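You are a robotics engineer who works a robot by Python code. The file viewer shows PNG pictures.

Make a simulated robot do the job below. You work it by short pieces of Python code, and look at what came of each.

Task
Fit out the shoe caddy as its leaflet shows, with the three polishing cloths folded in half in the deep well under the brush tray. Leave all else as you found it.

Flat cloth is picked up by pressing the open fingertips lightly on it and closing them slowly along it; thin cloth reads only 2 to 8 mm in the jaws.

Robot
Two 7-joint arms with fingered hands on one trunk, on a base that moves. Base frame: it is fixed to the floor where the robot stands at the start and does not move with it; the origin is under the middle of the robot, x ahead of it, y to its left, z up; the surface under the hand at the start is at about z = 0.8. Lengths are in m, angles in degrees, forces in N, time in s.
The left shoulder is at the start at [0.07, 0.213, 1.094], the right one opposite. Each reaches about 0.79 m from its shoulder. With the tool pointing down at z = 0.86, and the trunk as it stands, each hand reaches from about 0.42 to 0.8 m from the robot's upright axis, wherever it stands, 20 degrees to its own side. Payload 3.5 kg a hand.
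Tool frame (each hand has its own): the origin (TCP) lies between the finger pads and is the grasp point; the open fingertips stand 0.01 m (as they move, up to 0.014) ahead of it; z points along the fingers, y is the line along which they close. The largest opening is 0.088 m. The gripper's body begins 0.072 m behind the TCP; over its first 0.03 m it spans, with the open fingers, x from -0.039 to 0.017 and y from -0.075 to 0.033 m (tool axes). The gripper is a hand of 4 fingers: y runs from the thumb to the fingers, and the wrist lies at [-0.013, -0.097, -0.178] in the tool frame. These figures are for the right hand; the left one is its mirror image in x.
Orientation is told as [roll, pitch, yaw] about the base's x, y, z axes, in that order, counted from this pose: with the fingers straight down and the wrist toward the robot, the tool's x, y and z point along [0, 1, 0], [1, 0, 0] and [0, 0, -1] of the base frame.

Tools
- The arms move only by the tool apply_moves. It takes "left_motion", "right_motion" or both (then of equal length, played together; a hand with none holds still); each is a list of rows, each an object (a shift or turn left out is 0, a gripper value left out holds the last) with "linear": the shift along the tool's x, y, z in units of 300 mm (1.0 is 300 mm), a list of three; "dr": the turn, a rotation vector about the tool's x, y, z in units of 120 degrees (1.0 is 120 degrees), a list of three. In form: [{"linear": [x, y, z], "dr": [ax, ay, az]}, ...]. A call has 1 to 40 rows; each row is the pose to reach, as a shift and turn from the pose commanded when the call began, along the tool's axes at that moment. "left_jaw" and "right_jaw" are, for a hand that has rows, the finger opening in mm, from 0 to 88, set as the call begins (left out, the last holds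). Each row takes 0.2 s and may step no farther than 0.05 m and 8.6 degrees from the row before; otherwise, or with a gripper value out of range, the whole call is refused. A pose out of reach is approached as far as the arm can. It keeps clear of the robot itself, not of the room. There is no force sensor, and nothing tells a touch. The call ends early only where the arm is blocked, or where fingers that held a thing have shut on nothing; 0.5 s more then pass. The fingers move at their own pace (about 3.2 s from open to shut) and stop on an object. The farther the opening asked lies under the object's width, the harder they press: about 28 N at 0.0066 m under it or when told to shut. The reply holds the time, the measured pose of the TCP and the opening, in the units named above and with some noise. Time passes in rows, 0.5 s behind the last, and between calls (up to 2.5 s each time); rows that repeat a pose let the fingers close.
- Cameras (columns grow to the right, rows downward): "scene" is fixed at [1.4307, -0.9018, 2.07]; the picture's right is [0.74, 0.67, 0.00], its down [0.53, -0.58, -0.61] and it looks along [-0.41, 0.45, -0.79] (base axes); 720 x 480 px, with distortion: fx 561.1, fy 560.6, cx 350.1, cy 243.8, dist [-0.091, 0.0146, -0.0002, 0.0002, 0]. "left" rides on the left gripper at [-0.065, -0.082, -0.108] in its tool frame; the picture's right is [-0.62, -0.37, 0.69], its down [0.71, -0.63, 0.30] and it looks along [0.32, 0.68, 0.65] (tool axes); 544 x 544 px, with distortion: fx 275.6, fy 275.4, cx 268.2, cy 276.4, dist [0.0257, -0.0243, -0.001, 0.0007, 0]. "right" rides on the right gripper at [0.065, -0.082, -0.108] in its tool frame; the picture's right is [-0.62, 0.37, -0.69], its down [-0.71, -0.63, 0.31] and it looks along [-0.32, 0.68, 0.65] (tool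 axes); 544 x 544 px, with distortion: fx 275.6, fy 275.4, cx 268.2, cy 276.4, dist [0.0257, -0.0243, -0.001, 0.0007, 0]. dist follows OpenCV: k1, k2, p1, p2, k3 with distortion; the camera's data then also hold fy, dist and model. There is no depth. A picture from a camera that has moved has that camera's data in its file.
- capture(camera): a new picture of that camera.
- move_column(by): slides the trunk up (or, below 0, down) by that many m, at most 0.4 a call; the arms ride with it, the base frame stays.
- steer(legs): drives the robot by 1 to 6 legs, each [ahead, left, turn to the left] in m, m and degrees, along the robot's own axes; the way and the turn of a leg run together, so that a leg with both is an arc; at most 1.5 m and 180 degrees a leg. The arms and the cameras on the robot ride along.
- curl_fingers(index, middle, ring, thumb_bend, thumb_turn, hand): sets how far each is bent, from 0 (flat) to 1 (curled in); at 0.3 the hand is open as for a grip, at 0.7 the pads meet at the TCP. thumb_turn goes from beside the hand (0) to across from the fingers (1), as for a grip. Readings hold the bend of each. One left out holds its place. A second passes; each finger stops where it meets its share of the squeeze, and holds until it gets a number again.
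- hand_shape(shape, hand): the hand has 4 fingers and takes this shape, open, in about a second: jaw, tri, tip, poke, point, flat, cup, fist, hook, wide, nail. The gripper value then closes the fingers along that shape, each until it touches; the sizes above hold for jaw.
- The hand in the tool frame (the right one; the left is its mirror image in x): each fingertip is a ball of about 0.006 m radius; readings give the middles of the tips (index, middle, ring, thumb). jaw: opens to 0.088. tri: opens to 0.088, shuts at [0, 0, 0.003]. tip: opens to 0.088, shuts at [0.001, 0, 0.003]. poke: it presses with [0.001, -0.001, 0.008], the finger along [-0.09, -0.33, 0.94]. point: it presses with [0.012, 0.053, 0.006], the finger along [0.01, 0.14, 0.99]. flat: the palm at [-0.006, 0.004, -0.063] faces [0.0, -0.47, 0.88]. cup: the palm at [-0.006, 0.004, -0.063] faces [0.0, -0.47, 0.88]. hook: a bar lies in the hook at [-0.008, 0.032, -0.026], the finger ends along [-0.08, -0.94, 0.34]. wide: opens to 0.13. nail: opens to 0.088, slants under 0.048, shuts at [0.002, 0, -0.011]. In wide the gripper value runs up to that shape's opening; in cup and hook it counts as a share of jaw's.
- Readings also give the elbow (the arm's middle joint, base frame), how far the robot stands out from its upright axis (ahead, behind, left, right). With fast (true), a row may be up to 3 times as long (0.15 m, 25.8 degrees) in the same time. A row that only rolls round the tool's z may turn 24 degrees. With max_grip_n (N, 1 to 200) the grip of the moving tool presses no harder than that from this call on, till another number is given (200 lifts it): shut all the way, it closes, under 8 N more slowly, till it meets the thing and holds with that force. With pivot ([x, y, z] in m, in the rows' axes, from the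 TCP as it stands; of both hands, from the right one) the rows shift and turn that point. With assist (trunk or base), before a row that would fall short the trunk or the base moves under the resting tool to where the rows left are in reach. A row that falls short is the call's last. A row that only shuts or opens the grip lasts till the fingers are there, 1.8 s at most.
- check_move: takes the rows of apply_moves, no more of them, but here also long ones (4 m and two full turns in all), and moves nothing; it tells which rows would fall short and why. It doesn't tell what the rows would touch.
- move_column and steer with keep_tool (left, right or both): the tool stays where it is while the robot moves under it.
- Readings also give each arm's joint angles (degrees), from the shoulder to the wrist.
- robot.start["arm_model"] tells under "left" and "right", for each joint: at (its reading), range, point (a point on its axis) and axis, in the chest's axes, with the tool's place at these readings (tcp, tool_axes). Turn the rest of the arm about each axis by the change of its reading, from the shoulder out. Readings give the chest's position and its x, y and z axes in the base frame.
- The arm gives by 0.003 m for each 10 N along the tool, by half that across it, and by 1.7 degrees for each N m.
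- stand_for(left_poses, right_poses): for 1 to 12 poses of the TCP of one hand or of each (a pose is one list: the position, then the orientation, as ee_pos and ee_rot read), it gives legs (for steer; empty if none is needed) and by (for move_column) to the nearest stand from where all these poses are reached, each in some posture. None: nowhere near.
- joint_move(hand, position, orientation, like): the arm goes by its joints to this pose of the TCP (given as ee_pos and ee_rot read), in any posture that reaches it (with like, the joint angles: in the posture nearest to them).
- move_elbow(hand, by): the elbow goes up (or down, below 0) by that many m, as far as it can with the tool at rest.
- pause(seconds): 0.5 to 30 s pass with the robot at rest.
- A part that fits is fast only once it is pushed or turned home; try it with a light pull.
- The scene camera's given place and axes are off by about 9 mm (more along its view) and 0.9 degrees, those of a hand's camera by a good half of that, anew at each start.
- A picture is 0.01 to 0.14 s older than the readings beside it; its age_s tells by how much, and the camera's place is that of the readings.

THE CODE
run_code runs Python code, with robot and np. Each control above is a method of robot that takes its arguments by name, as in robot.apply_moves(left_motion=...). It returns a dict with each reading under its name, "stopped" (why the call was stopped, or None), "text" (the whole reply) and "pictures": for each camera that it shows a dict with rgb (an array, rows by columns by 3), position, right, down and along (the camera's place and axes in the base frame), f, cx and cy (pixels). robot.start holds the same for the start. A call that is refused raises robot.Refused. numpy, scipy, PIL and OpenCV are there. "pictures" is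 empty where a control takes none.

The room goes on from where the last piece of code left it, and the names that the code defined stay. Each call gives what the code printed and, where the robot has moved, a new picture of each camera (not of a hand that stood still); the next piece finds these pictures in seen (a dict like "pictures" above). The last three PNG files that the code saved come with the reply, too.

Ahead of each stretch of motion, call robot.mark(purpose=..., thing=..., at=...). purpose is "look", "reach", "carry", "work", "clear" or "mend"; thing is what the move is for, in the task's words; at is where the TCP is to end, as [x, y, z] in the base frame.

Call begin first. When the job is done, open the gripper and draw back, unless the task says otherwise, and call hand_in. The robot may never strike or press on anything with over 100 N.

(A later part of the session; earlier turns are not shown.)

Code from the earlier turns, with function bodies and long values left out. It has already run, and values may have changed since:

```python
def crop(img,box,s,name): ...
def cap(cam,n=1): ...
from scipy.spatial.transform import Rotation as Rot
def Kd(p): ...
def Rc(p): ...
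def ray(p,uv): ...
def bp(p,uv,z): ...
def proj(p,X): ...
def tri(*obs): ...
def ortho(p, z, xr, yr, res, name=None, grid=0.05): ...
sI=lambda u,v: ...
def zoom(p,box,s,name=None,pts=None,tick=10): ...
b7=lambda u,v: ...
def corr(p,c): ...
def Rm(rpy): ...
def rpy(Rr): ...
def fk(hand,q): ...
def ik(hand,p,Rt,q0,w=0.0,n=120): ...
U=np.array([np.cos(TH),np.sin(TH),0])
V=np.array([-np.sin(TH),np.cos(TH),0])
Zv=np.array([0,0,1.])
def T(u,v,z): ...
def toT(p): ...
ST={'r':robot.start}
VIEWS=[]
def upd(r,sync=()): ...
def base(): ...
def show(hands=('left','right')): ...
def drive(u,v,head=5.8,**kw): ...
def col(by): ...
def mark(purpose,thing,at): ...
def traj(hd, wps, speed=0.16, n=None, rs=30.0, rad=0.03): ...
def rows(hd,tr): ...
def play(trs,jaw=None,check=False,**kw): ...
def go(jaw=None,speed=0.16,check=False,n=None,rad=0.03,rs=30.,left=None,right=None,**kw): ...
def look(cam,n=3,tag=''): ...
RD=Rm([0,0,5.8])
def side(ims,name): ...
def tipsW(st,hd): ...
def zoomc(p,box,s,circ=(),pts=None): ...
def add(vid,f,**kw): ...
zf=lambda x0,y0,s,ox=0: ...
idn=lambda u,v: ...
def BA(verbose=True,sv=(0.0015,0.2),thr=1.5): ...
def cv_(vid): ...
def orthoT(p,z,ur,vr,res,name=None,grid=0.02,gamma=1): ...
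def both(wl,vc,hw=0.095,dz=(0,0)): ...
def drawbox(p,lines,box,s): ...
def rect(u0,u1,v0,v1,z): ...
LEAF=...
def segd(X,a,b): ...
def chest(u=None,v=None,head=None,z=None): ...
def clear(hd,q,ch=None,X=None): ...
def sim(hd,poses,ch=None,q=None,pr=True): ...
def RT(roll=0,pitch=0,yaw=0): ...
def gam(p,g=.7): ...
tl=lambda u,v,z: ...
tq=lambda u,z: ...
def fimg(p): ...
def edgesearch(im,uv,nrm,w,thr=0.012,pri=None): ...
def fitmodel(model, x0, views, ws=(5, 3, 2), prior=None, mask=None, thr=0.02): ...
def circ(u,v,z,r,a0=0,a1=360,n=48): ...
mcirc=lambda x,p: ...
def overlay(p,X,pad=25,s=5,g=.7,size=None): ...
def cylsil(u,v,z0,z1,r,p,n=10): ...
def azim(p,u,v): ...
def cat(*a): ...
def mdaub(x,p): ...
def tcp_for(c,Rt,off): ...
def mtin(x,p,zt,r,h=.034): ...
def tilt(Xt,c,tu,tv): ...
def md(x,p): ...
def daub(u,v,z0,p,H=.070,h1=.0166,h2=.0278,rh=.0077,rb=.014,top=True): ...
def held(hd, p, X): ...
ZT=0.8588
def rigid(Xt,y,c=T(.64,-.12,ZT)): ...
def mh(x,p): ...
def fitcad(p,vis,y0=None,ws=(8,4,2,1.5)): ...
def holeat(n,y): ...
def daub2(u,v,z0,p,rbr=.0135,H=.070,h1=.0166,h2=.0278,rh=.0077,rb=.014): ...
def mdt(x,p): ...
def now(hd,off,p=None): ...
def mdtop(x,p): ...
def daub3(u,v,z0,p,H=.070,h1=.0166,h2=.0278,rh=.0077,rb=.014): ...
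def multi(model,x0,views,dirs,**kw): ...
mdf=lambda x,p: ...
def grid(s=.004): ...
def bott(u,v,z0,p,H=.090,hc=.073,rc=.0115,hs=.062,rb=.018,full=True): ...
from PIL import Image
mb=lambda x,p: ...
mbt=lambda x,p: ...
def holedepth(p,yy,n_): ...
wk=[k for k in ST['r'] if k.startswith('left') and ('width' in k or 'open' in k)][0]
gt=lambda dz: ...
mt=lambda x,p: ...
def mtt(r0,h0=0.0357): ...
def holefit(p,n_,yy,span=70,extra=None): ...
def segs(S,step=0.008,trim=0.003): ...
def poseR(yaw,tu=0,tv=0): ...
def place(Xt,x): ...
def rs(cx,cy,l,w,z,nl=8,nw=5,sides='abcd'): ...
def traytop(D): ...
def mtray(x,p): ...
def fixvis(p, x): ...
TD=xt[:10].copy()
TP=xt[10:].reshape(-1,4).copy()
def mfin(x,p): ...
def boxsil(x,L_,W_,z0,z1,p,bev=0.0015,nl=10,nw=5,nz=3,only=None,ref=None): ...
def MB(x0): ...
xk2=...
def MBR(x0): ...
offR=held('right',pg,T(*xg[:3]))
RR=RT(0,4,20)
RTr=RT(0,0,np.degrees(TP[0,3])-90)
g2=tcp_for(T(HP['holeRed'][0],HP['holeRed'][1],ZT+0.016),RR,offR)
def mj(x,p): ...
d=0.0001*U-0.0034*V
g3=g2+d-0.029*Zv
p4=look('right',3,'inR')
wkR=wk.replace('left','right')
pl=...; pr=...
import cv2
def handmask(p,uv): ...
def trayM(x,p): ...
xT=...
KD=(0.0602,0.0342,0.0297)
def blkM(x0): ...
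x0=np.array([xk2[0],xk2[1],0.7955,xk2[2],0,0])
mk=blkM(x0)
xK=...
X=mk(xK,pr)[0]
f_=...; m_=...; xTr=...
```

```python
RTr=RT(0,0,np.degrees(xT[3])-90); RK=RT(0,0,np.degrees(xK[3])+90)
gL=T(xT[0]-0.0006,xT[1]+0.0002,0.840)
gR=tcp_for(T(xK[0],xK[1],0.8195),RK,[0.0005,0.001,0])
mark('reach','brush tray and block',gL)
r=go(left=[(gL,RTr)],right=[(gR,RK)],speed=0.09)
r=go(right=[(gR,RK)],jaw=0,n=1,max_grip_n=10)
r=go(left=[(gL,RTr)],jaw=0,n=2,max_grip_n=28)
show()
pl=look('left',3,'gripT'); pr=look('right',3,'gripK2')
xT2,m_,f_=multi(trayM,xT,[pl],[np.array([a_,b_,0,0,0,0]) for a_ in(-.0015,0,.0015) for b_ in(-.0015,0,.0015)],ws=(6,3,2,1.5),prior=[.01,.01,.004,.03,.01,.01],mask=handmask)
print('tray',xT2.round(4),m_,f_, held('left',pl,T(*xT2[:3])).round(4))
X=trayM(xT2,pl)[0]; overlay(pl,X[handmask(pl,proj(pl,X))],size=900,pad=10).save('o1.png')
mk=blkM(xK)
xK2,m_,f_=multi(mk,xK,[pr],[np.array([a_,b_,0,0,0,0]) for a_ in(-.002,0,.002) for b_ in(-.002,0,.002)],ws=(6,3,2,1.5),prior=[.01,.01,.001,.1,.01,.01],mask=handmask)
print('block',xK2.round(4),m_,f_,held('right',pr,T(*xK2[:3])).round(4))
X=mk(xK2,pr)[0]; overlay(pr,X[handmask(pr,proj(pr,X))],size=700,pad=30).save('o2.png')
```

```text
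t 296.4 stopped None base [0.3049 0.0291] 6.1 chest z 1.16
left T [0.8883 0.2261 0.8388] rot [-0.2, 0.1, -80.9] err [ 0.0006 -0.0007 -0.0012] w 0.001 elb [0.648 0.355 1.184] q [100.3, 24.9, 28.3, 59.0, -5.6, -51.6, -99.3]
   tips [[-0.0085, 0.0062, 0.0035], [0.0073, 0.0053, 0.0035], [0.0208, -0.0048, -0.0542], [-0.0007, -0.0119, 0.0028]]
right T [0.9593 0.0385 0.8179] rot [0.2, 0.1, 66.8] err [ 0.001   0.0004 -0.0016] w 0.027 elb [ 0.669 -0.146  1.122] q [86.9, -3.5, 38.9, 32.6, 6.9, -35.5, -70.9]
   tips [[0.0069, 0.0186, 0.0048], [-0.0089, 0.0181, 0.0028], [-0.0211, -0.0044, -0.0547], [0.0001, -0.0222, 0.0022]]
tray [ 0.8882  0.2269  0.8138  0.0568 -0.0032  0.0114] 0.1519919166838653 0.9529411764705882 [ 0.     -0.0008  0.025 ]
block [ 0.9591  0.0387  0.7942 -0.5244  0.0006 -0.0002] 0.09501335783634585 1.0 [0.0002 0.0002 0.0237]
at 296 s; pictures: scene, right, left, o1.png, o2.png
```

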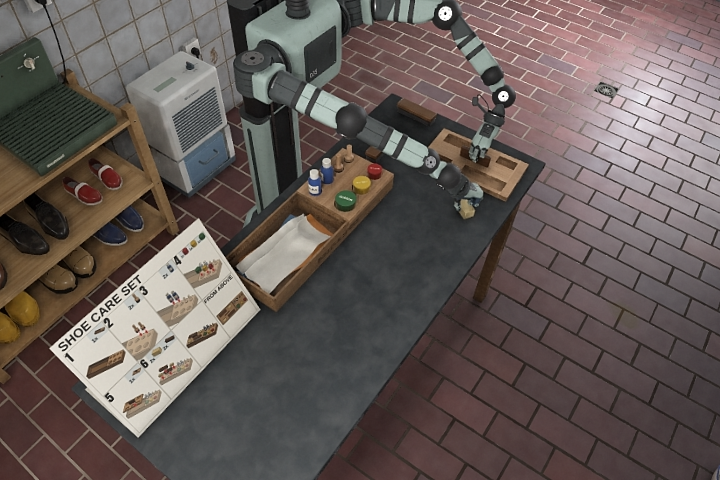

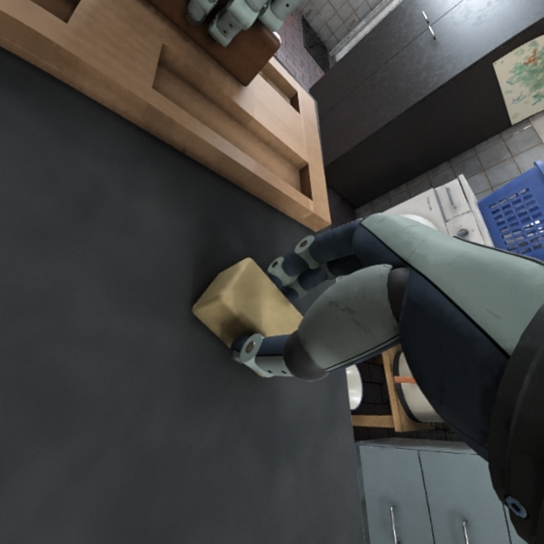

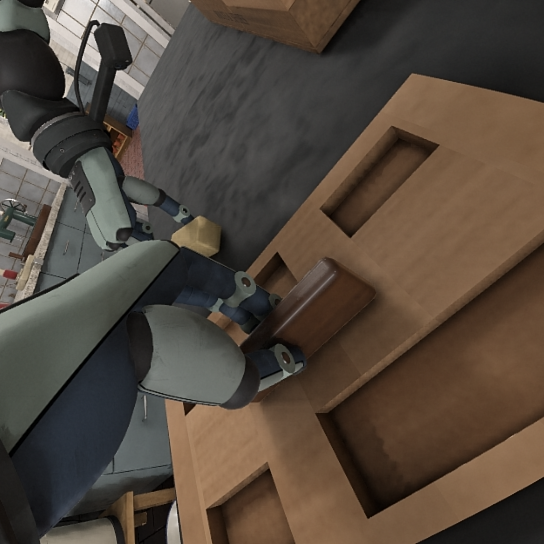

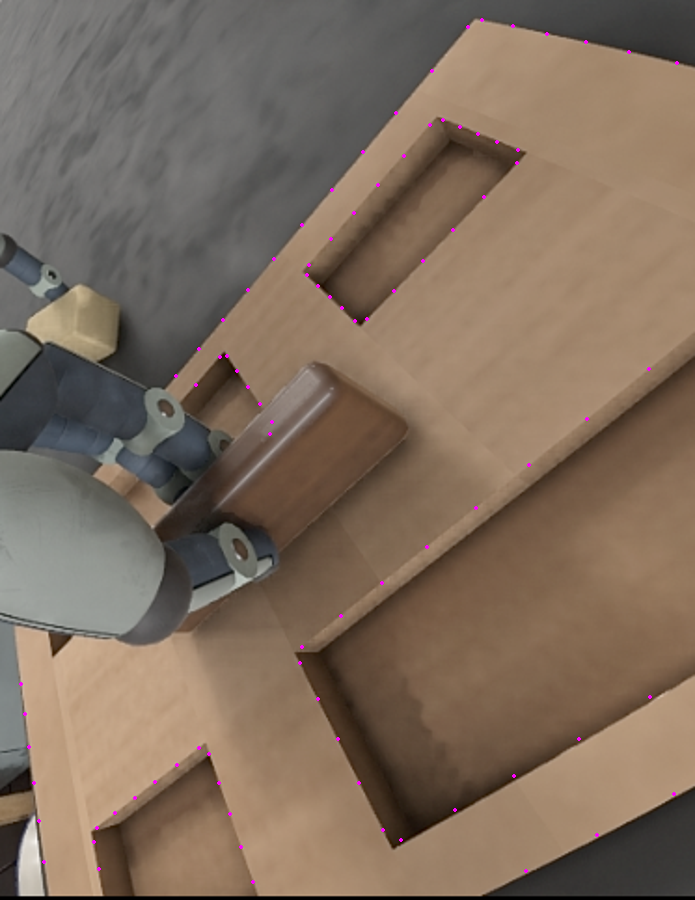

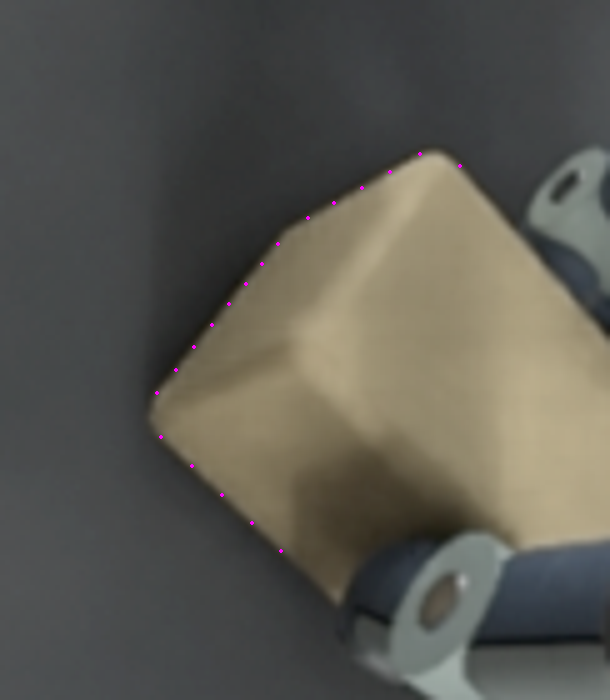

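```python
offTr=held('left',pl,T(*xT2[:3])); RinT=Rm(pl['st']['left_ee_rot']).T@poseR(xT2[3],xT2[4],xT2[5])
offK=held('right',pr,T(*xK2[:3])); RinK=Rm(pr['st']['right_ee_rot']).T@poseR(xK2[3],0,0)
def posefrom(hd,off,Rin,p=None):
    st=p['st'] if p else ST['r']; A=Rm(st[hd+'_ee_rot'])@Rin; c=now(hd,off,p)
    n_=A[:,2]; tu=n_@U; tv=n_@V; ax=A[:,0]; return np.r_[c,np.arctan2(ax@V,ax@U),tu,tv]
mark('carry','brush tray',T(0.6485,-0.40,0.885))
r=go(left=[(gL+0.03*Zv,RTr)],right=[(gR+0.04*Zv,RK)],n=5)
show()
pl=look('left',3,'liftT'); pr=look('right',3,'liftK2')
x0=posefrom('left',offTr,RinT,pl); print(x0.round(4))
xT3,m_,f_=multi(trayM,x0,[pl],[np.array([a_,b_,c_,0,0,0]) for a_ in(0,) for b_ in(-.002,0,.002) for c_ in (0,-.003)],ws=(10,6,3,2,1.5),prior=[.01,.01,.01,.05,.05,.05],mask=handmask)
print('tray',xT3.round(4),m_,f_, held('left',pl,T(*xT3[:3])).round(4))
X=trayM(xT3,pl)[0]; overlay(pl,X[handmask(pl,proj(pl,X))],size=900,pad=10).save('o1.png')
```

```text
t 298.1 stopped None base [0.3049 0.0291] 6.1 chest z 1.16
left T [0.8888 0.2274 0.8681] rot [-0.2, 0.1, -81.0] err [ 0.0012  0.0006 -0.0019] w 0.0009 elb [0.644 0.36  1.207] q [105.2, 25.7, 27.3, 62.4, -4.9, -52.4, -98.2]
   tips [[-0.0085, 0.0062, 0.0035], [0.0069, 0.0057, 0.0029], [0.0216, -0.0036, -0.0566], [-0.0007, -0.0119, 0.0028]]
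right T [0.9586 0.0383 0.8578] rot [0.2, 0.2, 66.7] err [ 0.0002  0.0003 -0.0017] w 0.027 elb [ 0.672 -0.161  1.161] q [94.6, -0.6, 39.7, 42.1, 8.3, -33.8, -69.2]
   tips [[0.0069, 0.0186, 0.0048], [-0.0089, 0.0181, 0.0028], [-0.0211, -0.0044, -0.0547], [0.0001, -0.0222, 0.0022]]
[ 0.8887  0.2282  0.8431  0.055  -0.0032  0.0114]
tray [ 0.8896  0.2288  0.8431  0.0106 -0.0389 -0.0018] 0.22328481084509832 0.8901098901098901 [ 0.0009 -0.0012  0.025 ]
at 298 s; pictures: scene, right, left, o1.png
```

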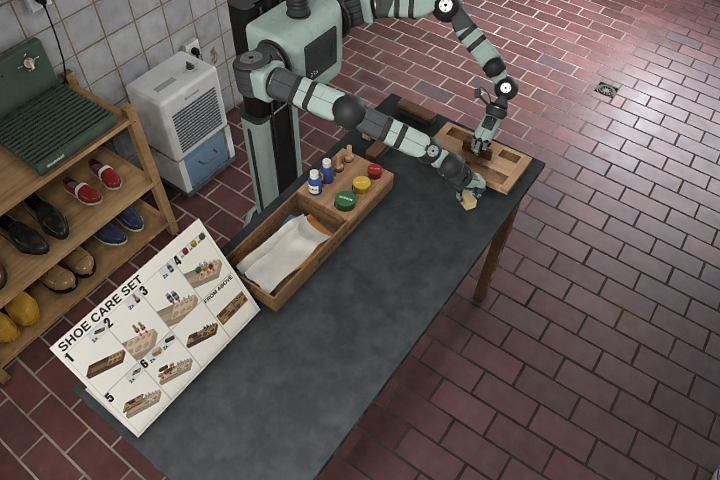

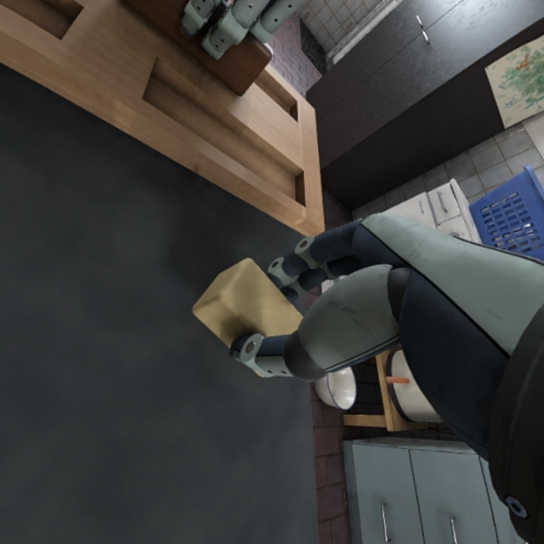

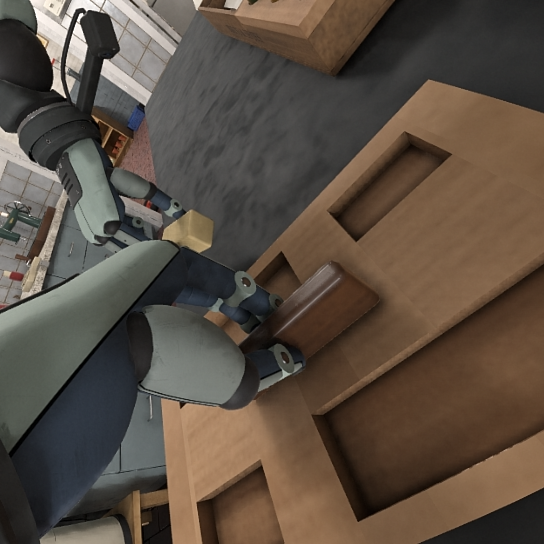

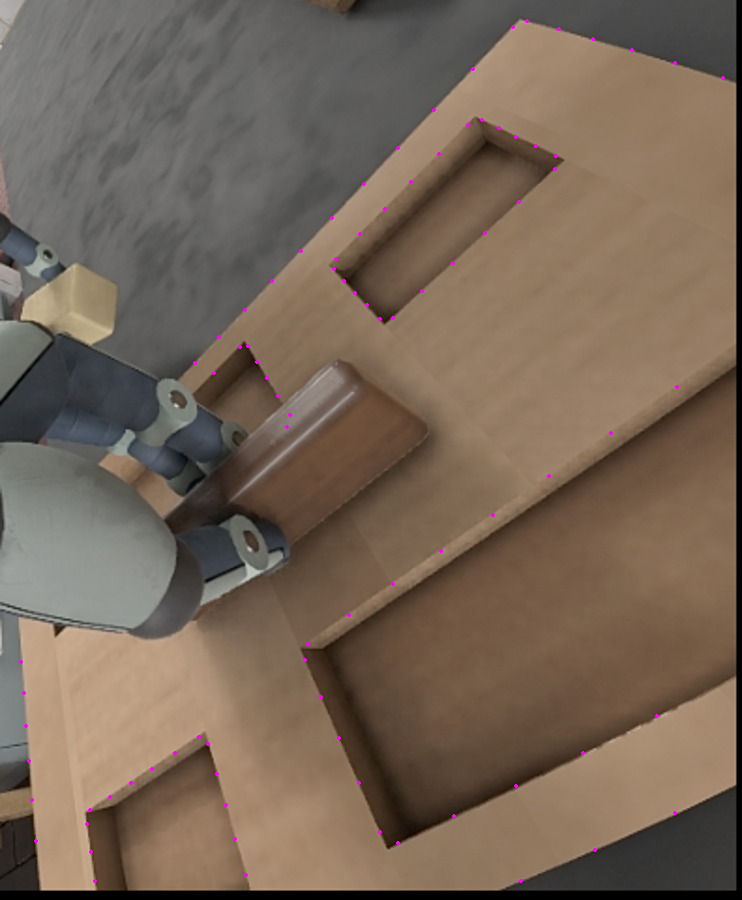

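```python
offTr=held('left',pl,T(*xT3[:3])); RinT=Rm(pl['st']['left_ee_rot']).T@poseR(xT3[3],xT3[4],xT3[5])
RW=poseR(np.radians(90.35))@RinT.T
print(Rot.from_matrix(RW@RD.T).as_rotvec(degrees=True))
ch=chest(0.13,-0.36,5.8,1.16)
sim('left',[(T(.6485,-.38,1.02),RW),(T(.6485,-.4,.885),RW)],ch=ch); sim('right',[(T(.645,-.61,1.18),RD)],ch=ch)
LW=[(gL+0.13*Zv,RTr),(T(0.825,0.01,1.02),RW)]
RWp=[(T(0.93,0.0,1.0),RT(0,0,45)),(T(0.82,-0.22,1.18),RD)]
print(go(left=LW,right=RWp,speed=0.14,rad=0.05,check=True)['text'][:400])
```

```text
[-2.4267 -0.1863  2.9384]
left [ 0.649 -0.38   1.02 ] e 0.0 [133.  -2.  56.  97.  55.  -2.  12.] elb [ 0.42 -0.18  1.35] clr [0.46  0.251 0.214 0.177 0.175]
left [ 0.649 -0.4    0.885] e 0.0 [116. -11.  48.  92.  50.  12.  16.] elb [ 0.46 -0.22  1.27] clr [0.374 0.165 0.155 0.148 0.146]
right [ 0.645 -0.61   1.18 ] e 0.0 [160.  36.  39. 100.  56. -21. -31.] elb [ 0.3  -0.73  1.39] clr [0.318 0.3   0.254 0.163 0.112]
Traceback (most recent call last):
  File "code118", line 8, in <module>
    print(go(left=LW,right=RWp,speed=0.14,rad=0.05,check=True)['text'][:400])
          ~~~~~~~~~~~~~~~~~~~~~~~~~~~~~~~~~~~~~~~~~~~~~~~~~~~~^^^^^^^^
TypeError: string indices must be integers, not 'str'
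at 298 s; pictures: scene
```

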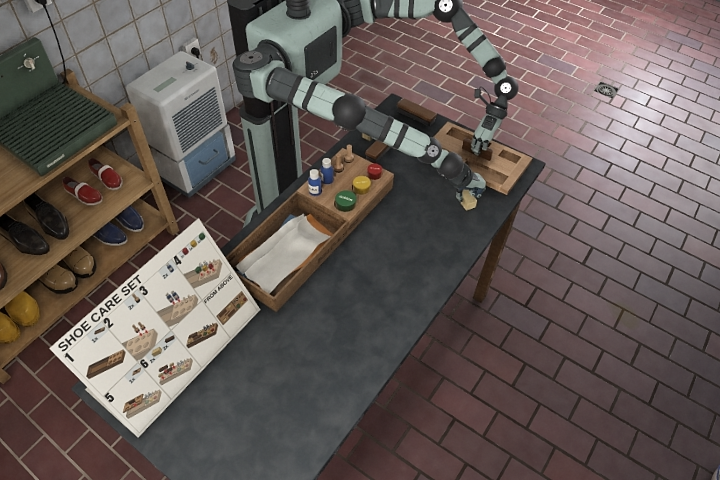

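```python
print(go(left=LW,right=RWp,speed=0.14,rad=0.05,check=True)[:500])
n=max(len(traj('left',LW,0.14,None,30.,0.05)),len(traj('right',RWp,0.14,None,30.,0.05))); print(n)
tl=traj('left',LW,0.14,n,30.,0.05); tr_=traj('right',RWp,0.14,n,30.,0.05)
gx,gy=np.meshgrid(np.linspace(-.154,.154,16),np.linspace(-.088,.088,9)); Tl=np.c_[gx.ravel(),gy.ravel(),np.zeros(gx.size)-0.008]
q=np.array(ST['r']['right_joint angles']); c_,A_=chest()
for i in range(0,n,2):
    pL,RL=tl[i][:2]; pR,RRr=tr_[i][:2]
    X=pL+RL@offTr+Tl@(RL@RinT).T
    q,e,_=ik('right',A_.T@(pR-c_),A_.T@RRr,q)
    cam=pR+RRr@np.array([.065,-.082,-.108])
    print(i,toT(pL).round(2),toT(pR).round(2),clear('right',q,X=X),np.linalg.norm(X-cam,axis=1).min().round(3))
```

```text
every row is in reach
left fingertips at the last pose, as now bent (base frame): [[0.828, 0.086, 1.015], [0.826, 0.101, 1.015], [0.813, 0.116, 1.074], [0.809, 0.092, 1.016]]
right fingertips at the last pose, as now bent (base frame): [[0.857, -0.127, 1.174], [0.857, -0.142, 1.175], [0.837, -0.157, 1.233], [0.815, -0.138, 1.176]]
24
0 [0.89 0.23 0.87] [0.96 0.04 0.86] [0.399 0.28  0.235 0.135 0.071] 0.193
2 [0.89 0.23 0.9 ] [0.95 0.03 0.89] [0.41  0.282 0.235 0.138 0.077] 0.191
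4 [0.89 0.22 0.95] [0.94 0.02 0.93] [0.419 0.285 0.237 0.142 0.084] 0.189
6 [0.88 0.21 0.97] [0.93 0.01 0.98] [0.411 0.287 0.243 0.149 0.089] 0.187
8 [0.87 0.18 0.98] [ 0.92 -0.02  1.01] [0.408 0.289 0.249 0.157 0.094] 0.193
10 [0.87 0.15 0.99] [ 0.91 -0.05  1.04] [0.414 0.296 0.251 0.161 0.1  ] 0.202
12 [0.86 0.12 0.99] [ 0.89 -0.08  1.07] [0.4   0.313 0.26  0.165 0.102] 0.22
14 [0.85 0.09 1.  ] [ 0.87 -0.12  1.1 ] [0.367 0.337 0.281 0.178 0.105] 0.242
16 [0.84 0.07 1.01] [ 0.85 -0.15  1.12] [0.347 0.355 0.305 0.202 0.122] 0.263
18 [0.83 0.04 1.01] [ 0.84 -0.18  1.15] [0.341 0.366 0.324 0.225 0.148] 0.281
20 [0.83 0.02 1.02] [ 0.83 -0.21  1.17] [0.344 0.375 0.334 0.238 0.164] 0.294
22 [0.83 0.01 1.02] [ 0.82 -0.22  1.18] [0.348 0.381 0.339 0.244 0.171] 0.3
at 298 s; pictures: scene
```

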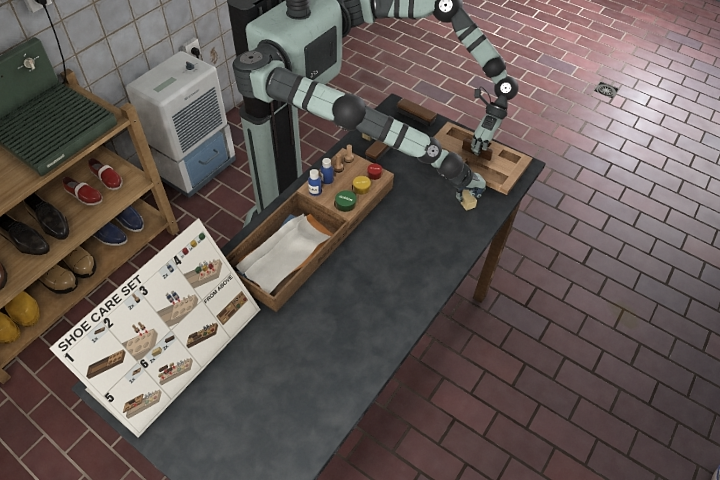

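```python
def fittray(p,x0=None,ws=(12,6,3,2,1.5)):
    x0=posefrom('left',offTr,RinT,p) if x0 is None else x0
    ds=[np.array([0,0,0,a_,b_*np.cos(x0[3]),b_*np.sin(x0[3])]) for a_ in(-.02,0,.02) for b_ in(-.04,0,.04)]
    x,m_,f_=multi(trayM,x0,[p],ds,ws=ws,prior=[.01,.01,.01,.05,.05,.05],mask=handmask)
    print('tray pred',x0.round(4),'\n     fit ',x.round(4),round(m_,2),round(f_,2),held('left',p,T(*x[:3])).round(4)); return x,f_
mark('carry','brush tray',T(0.6485,-0.40,0.885))
r=go(left=LW,right=RWp,speed=0.14,rad=0.05)
show()
pl=look('left',3,'upT'); xT4,f_=fittray(pl)
if not r['stopped'] and f_>0.75 and held('left',pl,T(*xT4[:3]))[2]<0.030 and np.hypot(*xT4[4:])<0.09:
    r=drive(0.13,-0.36,5.8); show()
    pl=look('left',3,'atWellT'); pr=look('right',3,'atWellT'); s3=look('scene',3,'atWellT'); xT5,f_=fittray(pl)
    X=trayM(xT5,pl)[0]; overlay(pl,X[handmask(pl,proj(pl,X))],size=900,pad=10).save('o1.png')
```

```text
t 304.1 stopped None base [0.3049 0.0291] 6.1 chest z 1.1596
left T [0.8257 0.0105 1.0186] rot [-2.1, 0.1, 8.9] err [ 0.0007  0.0005 -0.0014] w 0.0007 elb [0.595 0.207 1.356] q [135.1, -2.6, 54.2, 99.0, 53.1, -2.5, 13.6]
   tips [[-0.0085, 0.0062, 0.0035], [0.0077, 0.0056, 0.0029], [0.0216, -0.0036, -0.0566], [-0.0007, -0.0119, 0.0028]]
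right T [ 0.8205 -0.2195  1.1785] rot [0.0, 0.2, 5.9] err [ 0.0005  0.0005 -0.0015] w 0.0274 elb [ 0.482 -0.349  1.382] q [159.6, 38.1, 43.2, 101.9, 60.4, -19.5, -31.5]
   tips [[0.0076, 0.0175, 0.003], [-0.0062, 0.0182, 0.0032], [-0.0211, -0.0044, -0.0547], [0.0006, -0.0231, 0.0031]]
tray pred [ 0.8244  0.0104  0.9936  1.5798 -0.0001 -0.0058] 
     fit  [ 0.8238  0.0097  0.9931  1.5905 -0.0008 -0.0054] 0.15 0.93 [ 0.0002 -0.0019  0.0255]
t 306.9 stopped None base [ 0.1284 -0.355 ] 5.8 chest z 1.1597
left T [ 0.6498 -0.3771  1.0177] rot [-2.3, 0.2, 8.7] err [0. 0. 0.] w 0.0007 elb [ 0.419 -0.182  1.356] q [135.0, -2.4, 54.1, 99.1, 53.1, -2.5, 13.5]
   tips [[-0.0085, 0.0062, 0.0035], [0.0077, 0.0056, 0.0029], [0.0216, -0.0036, -0.0566], [-0.0007, -0.0119, 0.0028]]
right T [ 0.6435 -0.6071  1.1783] rot [-0.2, 0.2, 5.7] err [0. 0. 0.] w 0.0274 elb [ 0.304 -0.739  1.382] q [159.5, 38.0, 43.3, 101.9, 60.4, -19.5, -31.5]
   tips [[0.0076, 0.0175, 0.003], [-0.0062, 0.0182, 0.0032], [-0.0211, -0.0044, -0.0547], [0.0006, -0.0231, 0.0031]]
tray pred [ 0.6485 -0.3773  0.9927  1.5763  0.0015 -0.0022] 
     fit  [ 0.6477 -0.378   0.9926  1.5896  0.0003 -0.0068] 0.16 0.94 [ 0.0003 -0.002   0.0252]
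at 307 s; pictures: scene, right, left, o1.png
```

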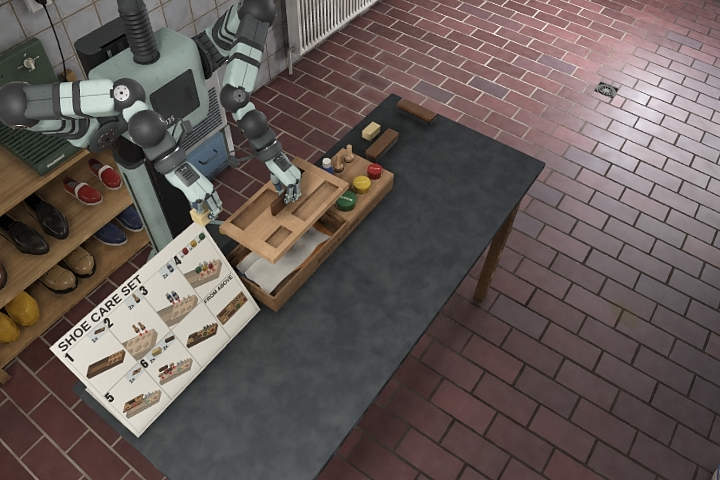

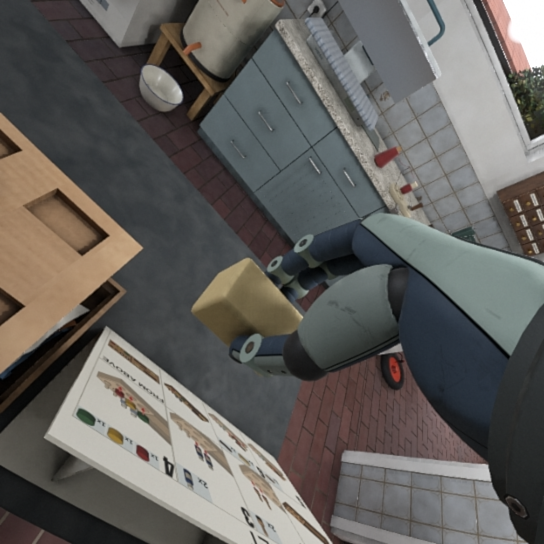

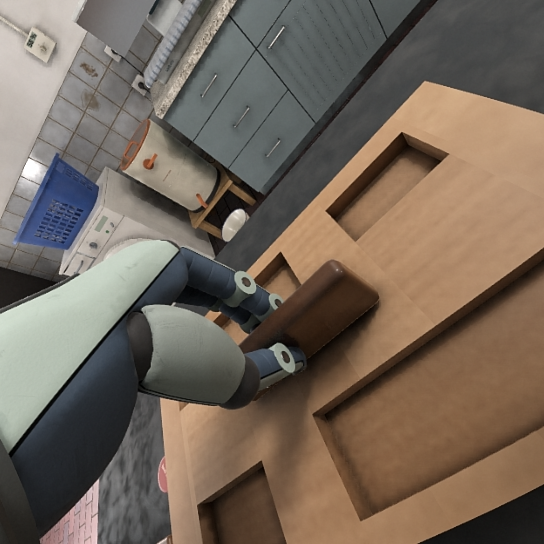

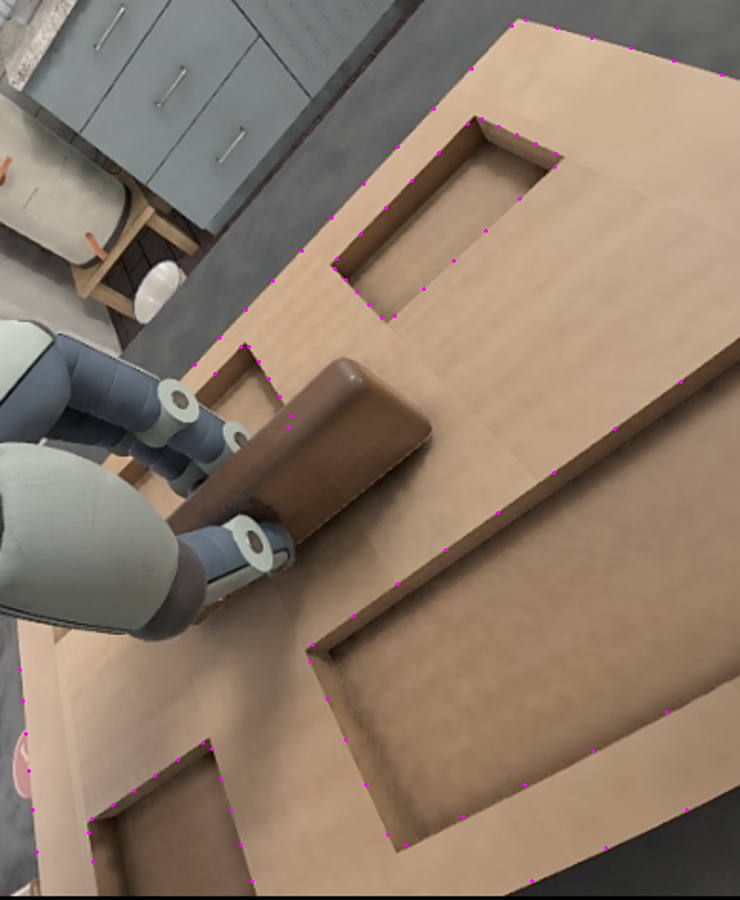

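```python
ids={v['tag']+v['cam']:v['id'] for v in VIEWS}
offTr=held('left',pl,T(*xT5[:3])); RinT=Rm(pl['st']['left_ee_rot']).T@poseR(xT5[3],xT5[4],xT5[5])
wv=[cv_(ids[k]) for k in('overB2left','laidWleft','laidWright','laid1bleft','laid1bright','preTrayscene')]; wid=[q['id'] for q in wv]
def wellpts(Lw,Ww,tw,te): # local x along v(+), y toward -u
    S=rs(0,0,Lw,Ww,0,24,14)+rs(-te/2,0,Lw+te,Ww+2*tw,0,24,14,sides='acd')
    return segs(S)
def mwell(x,p):
    i=wid.index(p['id']); return place(wellpts(*x[:4]),x[4+6*i:10+6*i])
x0=np.r_[.310,.179,.008,.008,np.concatenate([[.6485,-.4005+(0.0017 if p['cam']=='left' else 0),ZT+(0.002 if p['cam']=='left' else 0),np.radians(90.35),0,0] for p in wv])]
pri=[.003,.003,.003,.003]+sum([[.004,.004,.0003 if p['cam']=='scene' else .003,.01,.001 if p['cam']=='scene' else .005,.001 if p['cam']=='scene' else .005] for p in wv],[])
xw,m_,f_,_=fitmodel(mwell,x0,wv,ws=(4,3,2,1.5),prior=pri,mask=handmask)
print(xw[:4].round(4),m_,f_); print(xw[4:].reshape(-1,6).round(4))
def ov(p,X,size=700,pad=10):
    k=handmask(p,proj(p,X).reshape(-1,2)); return overlay(p,X[k],size=size,pad=pad)
side([ov(p,mwell(xw,p)[0],800) for p in wv[:2]],'o1.png'); side([ov(p,mwell(xw,p)[0],800) for p in (wv[2],wv[5])],'o2.png')
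```

```text
[0.3107 0.1793 0.0063 0.0063] 0.10985164366345745 0.9785407725321889
[[ 0.651  -0.3984  0.8605  1.5797 -0.      0.0014]
 [ 0.6484 -0.3979  0.861   1.5801 -0.      0.0002]
 [ 0.6489 -0.4003  0.8594  1.5812 -0.0007  0.0016]
 [ 0.6485 -0.3977  0.861   1.5797  0.0004  0.0005]
 [ 0.6492 -0.3999  0.86    1.5808 -0.001   0.0027]
 [ 0.6492 -0.4004  0.8588  1.5781 -0.     -0.    ]]
at 307 s; pictures: o1.png, o2.png
```

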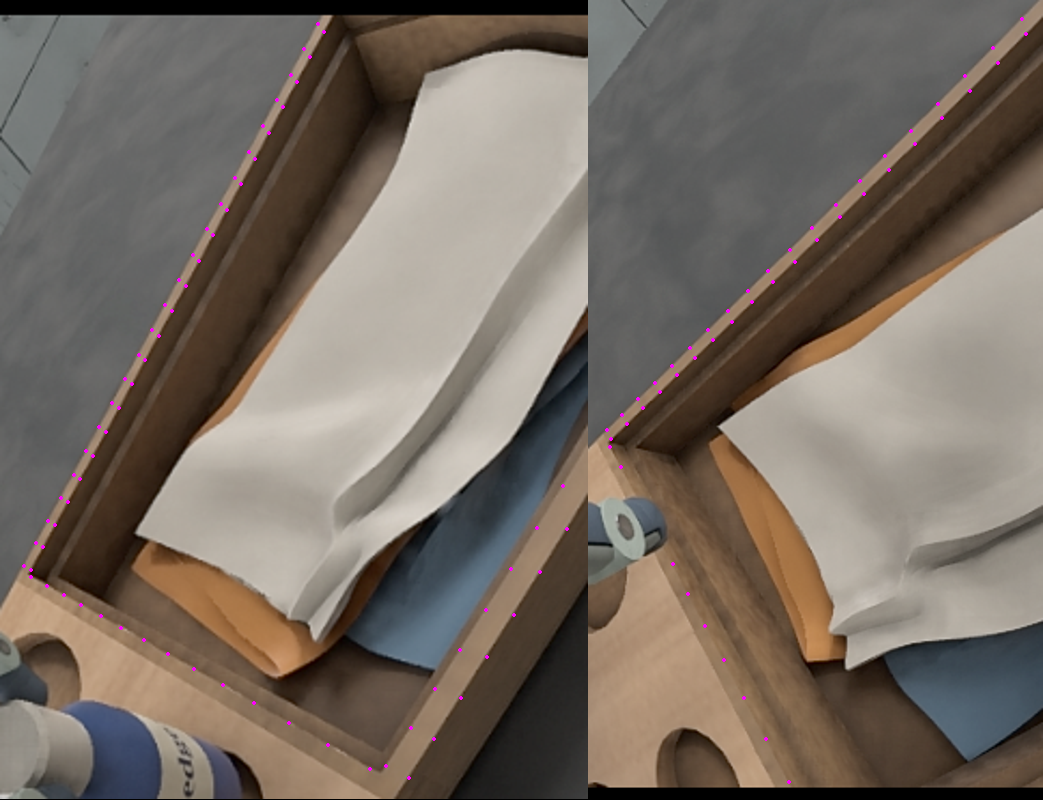

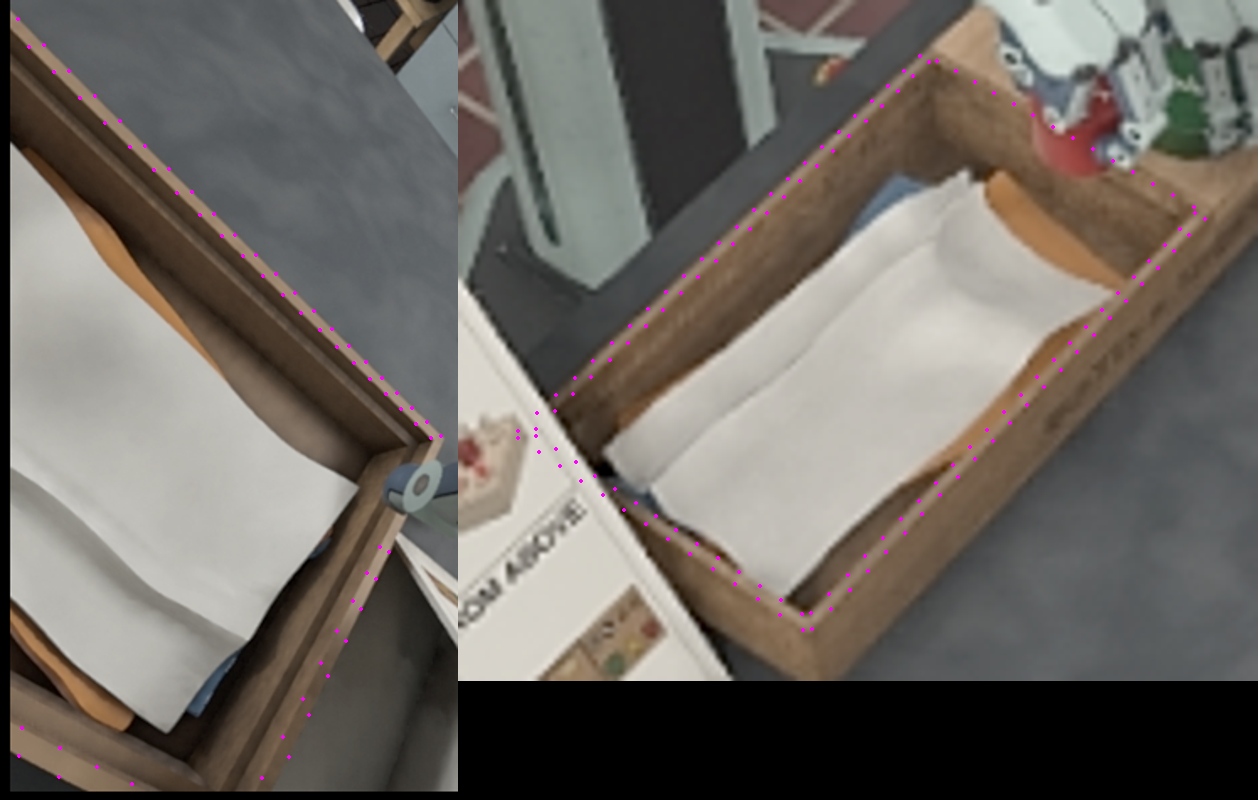

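```python
WD=xw[:4].copy(); WL=np.array([0.6488,-0.398,0.861,1.580]); WS=xw[4:].reshape(-1,6)[5].copy()
def traygoal(c,yaw,tu=0,tv=0):
    Rh=poseR(yaw,tu,tv)@RinT.T; return tcp_for(T(*c),Rh,offTr),Rh
gh,Rh=traygoal([WL[0]-0.0005,WL[1]-0.0003,WL[2]+0.018+0.009],WL[3]); print(toT(gh))
mark('carry','brush tray',gh-0.025*Zv)
r=go(left=[(gh+0.07*Zv,Rh),(gh,Rh)],speed=0.1,rad=0.02)
show(['left'])
pl=look('left',3,'overWell'); pr=look('right',4,'overWell'); s3=look('scene',6,'overWell'); xT6,f_=fittray(pl,ws=(6,3,2,1.5))
side([zoom(gam(s3),(205,180,355,320),6),zoom(gam(pr),(0,220,200,420),4.2)],'o1.png')
```

```text
[ 0.6504 -0.3973  0.9131]
t 308.7 stopped None base [ 0.1284 -0.3553] 5.8 chest z 1.1597
left T [ 0.6493 -0.3996  0.9134] rot [-2.4, 0.0, 8.2] err [-0.001  -0.0023  0.0003] w 0.0002 elb [ 0.453 -0.22   1.295] q [121.9, -10.1, 47.8, 95.6, 48.8, 9.1, 17.8]
   tips [[-0.0089, 0.0059, 0.0035], [0.0057, 0.0072, 0.003], [0.0216, -0.0036, -0.0566], [-0.0007, -0.0119, 0.0028]]
tray pred [ 0.6474 -0.4004  0.8883  1.5809 -0.0033 -0.0052] 
     fit  [ 0.6474 -0.4008  0.8883  1.5411 -0.0028  0.0157] 0.23 0.96 [-0.0001 -0.002   0.0251]
at 309 s; pictures: scene, right, left, o1.png
```

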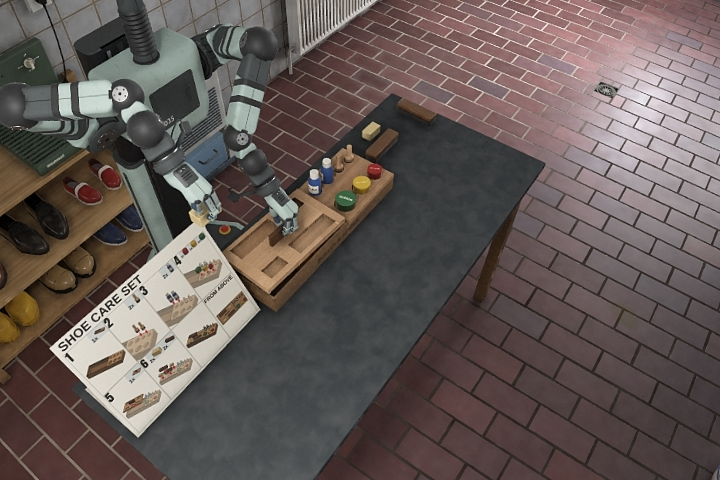

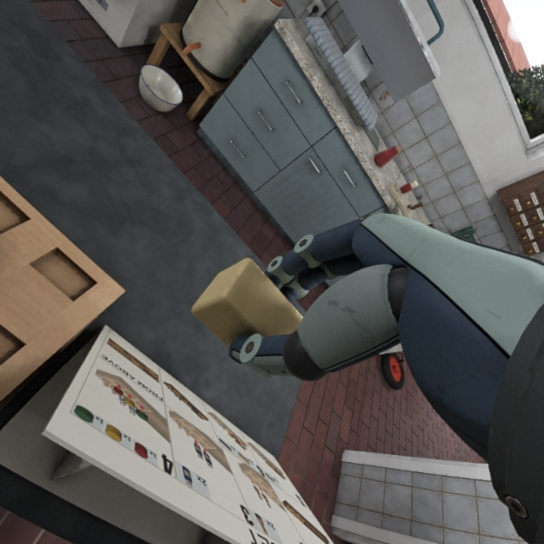

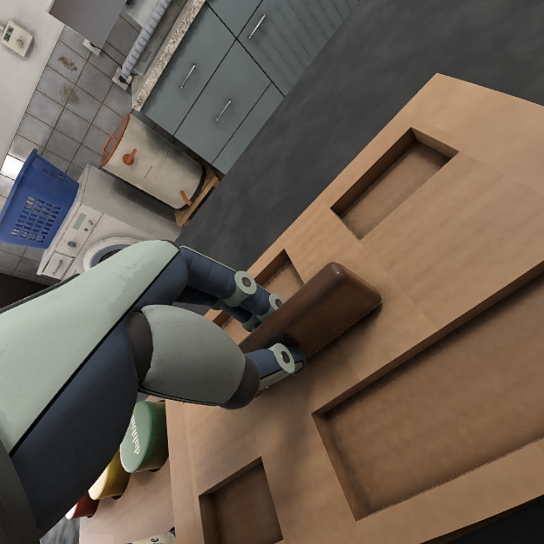

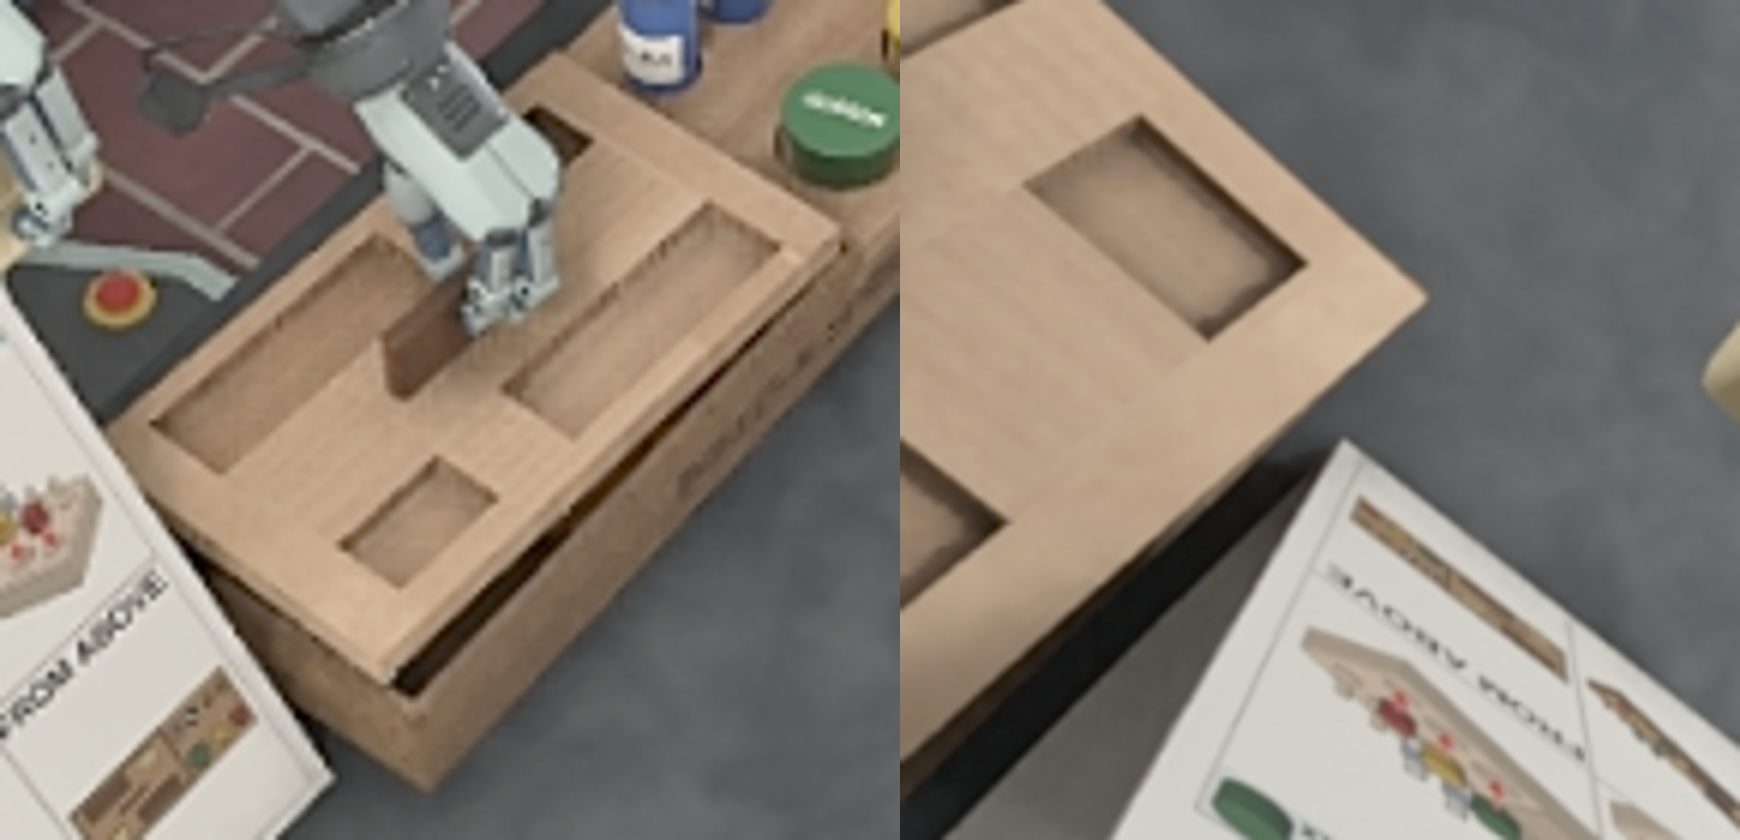

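```python
pl2=look('left',3,'overWell2'); xT7,f_=fittray(pl2,x0=xT6,ws=(4,2,1.5))
sA=cv_(ids['atWellTscene']); sB=look('scene',6,'overWell2')
def ndiff(a,b):
    A_=a['rgb'].astype(float);B_=b['rgb'].astype(float); B_*=np.median(A_.mean(2)+1)/np.median(B_.mean(2)+1)
    return np.clip(np.abs(A_-B_).max(2)*4,0,255).astype(np.uint8)
Image.fromarray(ndiff(cv_(ids['preTrayscene']),sB)).resize((1440,960)).save('o1.png')
def mts(x,p): return place(traytop(TD),x)
xS,m_,f_=multi(mts,xT7+np.array([0.001,-.002,-.002,0,0,0]),[sB],[np.array([a_,b_,0,0,0,0]) for a_ in(-.002,0,.002) for b_ in(-.002,0,.002)],ws=(4,3),prior=[.01,.01,.0005,.05,.003,.003]); print('scene tray',xS.round(4),m_,f_,'well',WS.round(4))
xR,m_,f_=multi(mts,xS,[pr],[np.array([a_,b_,0,0,0,0]) for a_ in(-.002,0,.002) for b_ in(-.002,0,.002)],ws=(4,3,2),prior=[.01,.01,.002,.05,.005,.005],mask=handmask); print('right tray',xR.round(4),m_,f_)
overlay(sB,np.r_[mts(xS,sB)[0],place(wellpts(*WD),WS)[0]],size=1000,pad=10).save('o2.png')
print(toT(LEAF[np.argmax(LEAF@V)]))
```

```text
tray pred [ 0.6474 -0.4008  0.8883  1.5411 -0.0028  0.0157] 
     fit  [ 0.6474 -0.4008  0.8883  1.5412 -0.0027  0.0157] 0.21 0.96 [-0.0001 -0.002   0.0251]
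scene tray [ 0.6466 -0.4049  0.8863  1.5394 -0.0013  0.0171] 0.11606430405821955 0.9575757575757575 well [ 0.6492 -0.4004  0.8588  1.5781 -0.     -0.    ]
right tray [ 0.6483 -0.404   0.8855  1.5381 -0.0013  0.0172] 0.10526581403046446 1.0
[ 0.7073 -0.5809  0.799 ]
at 309 s; pictures: o1.png, o2.png
```

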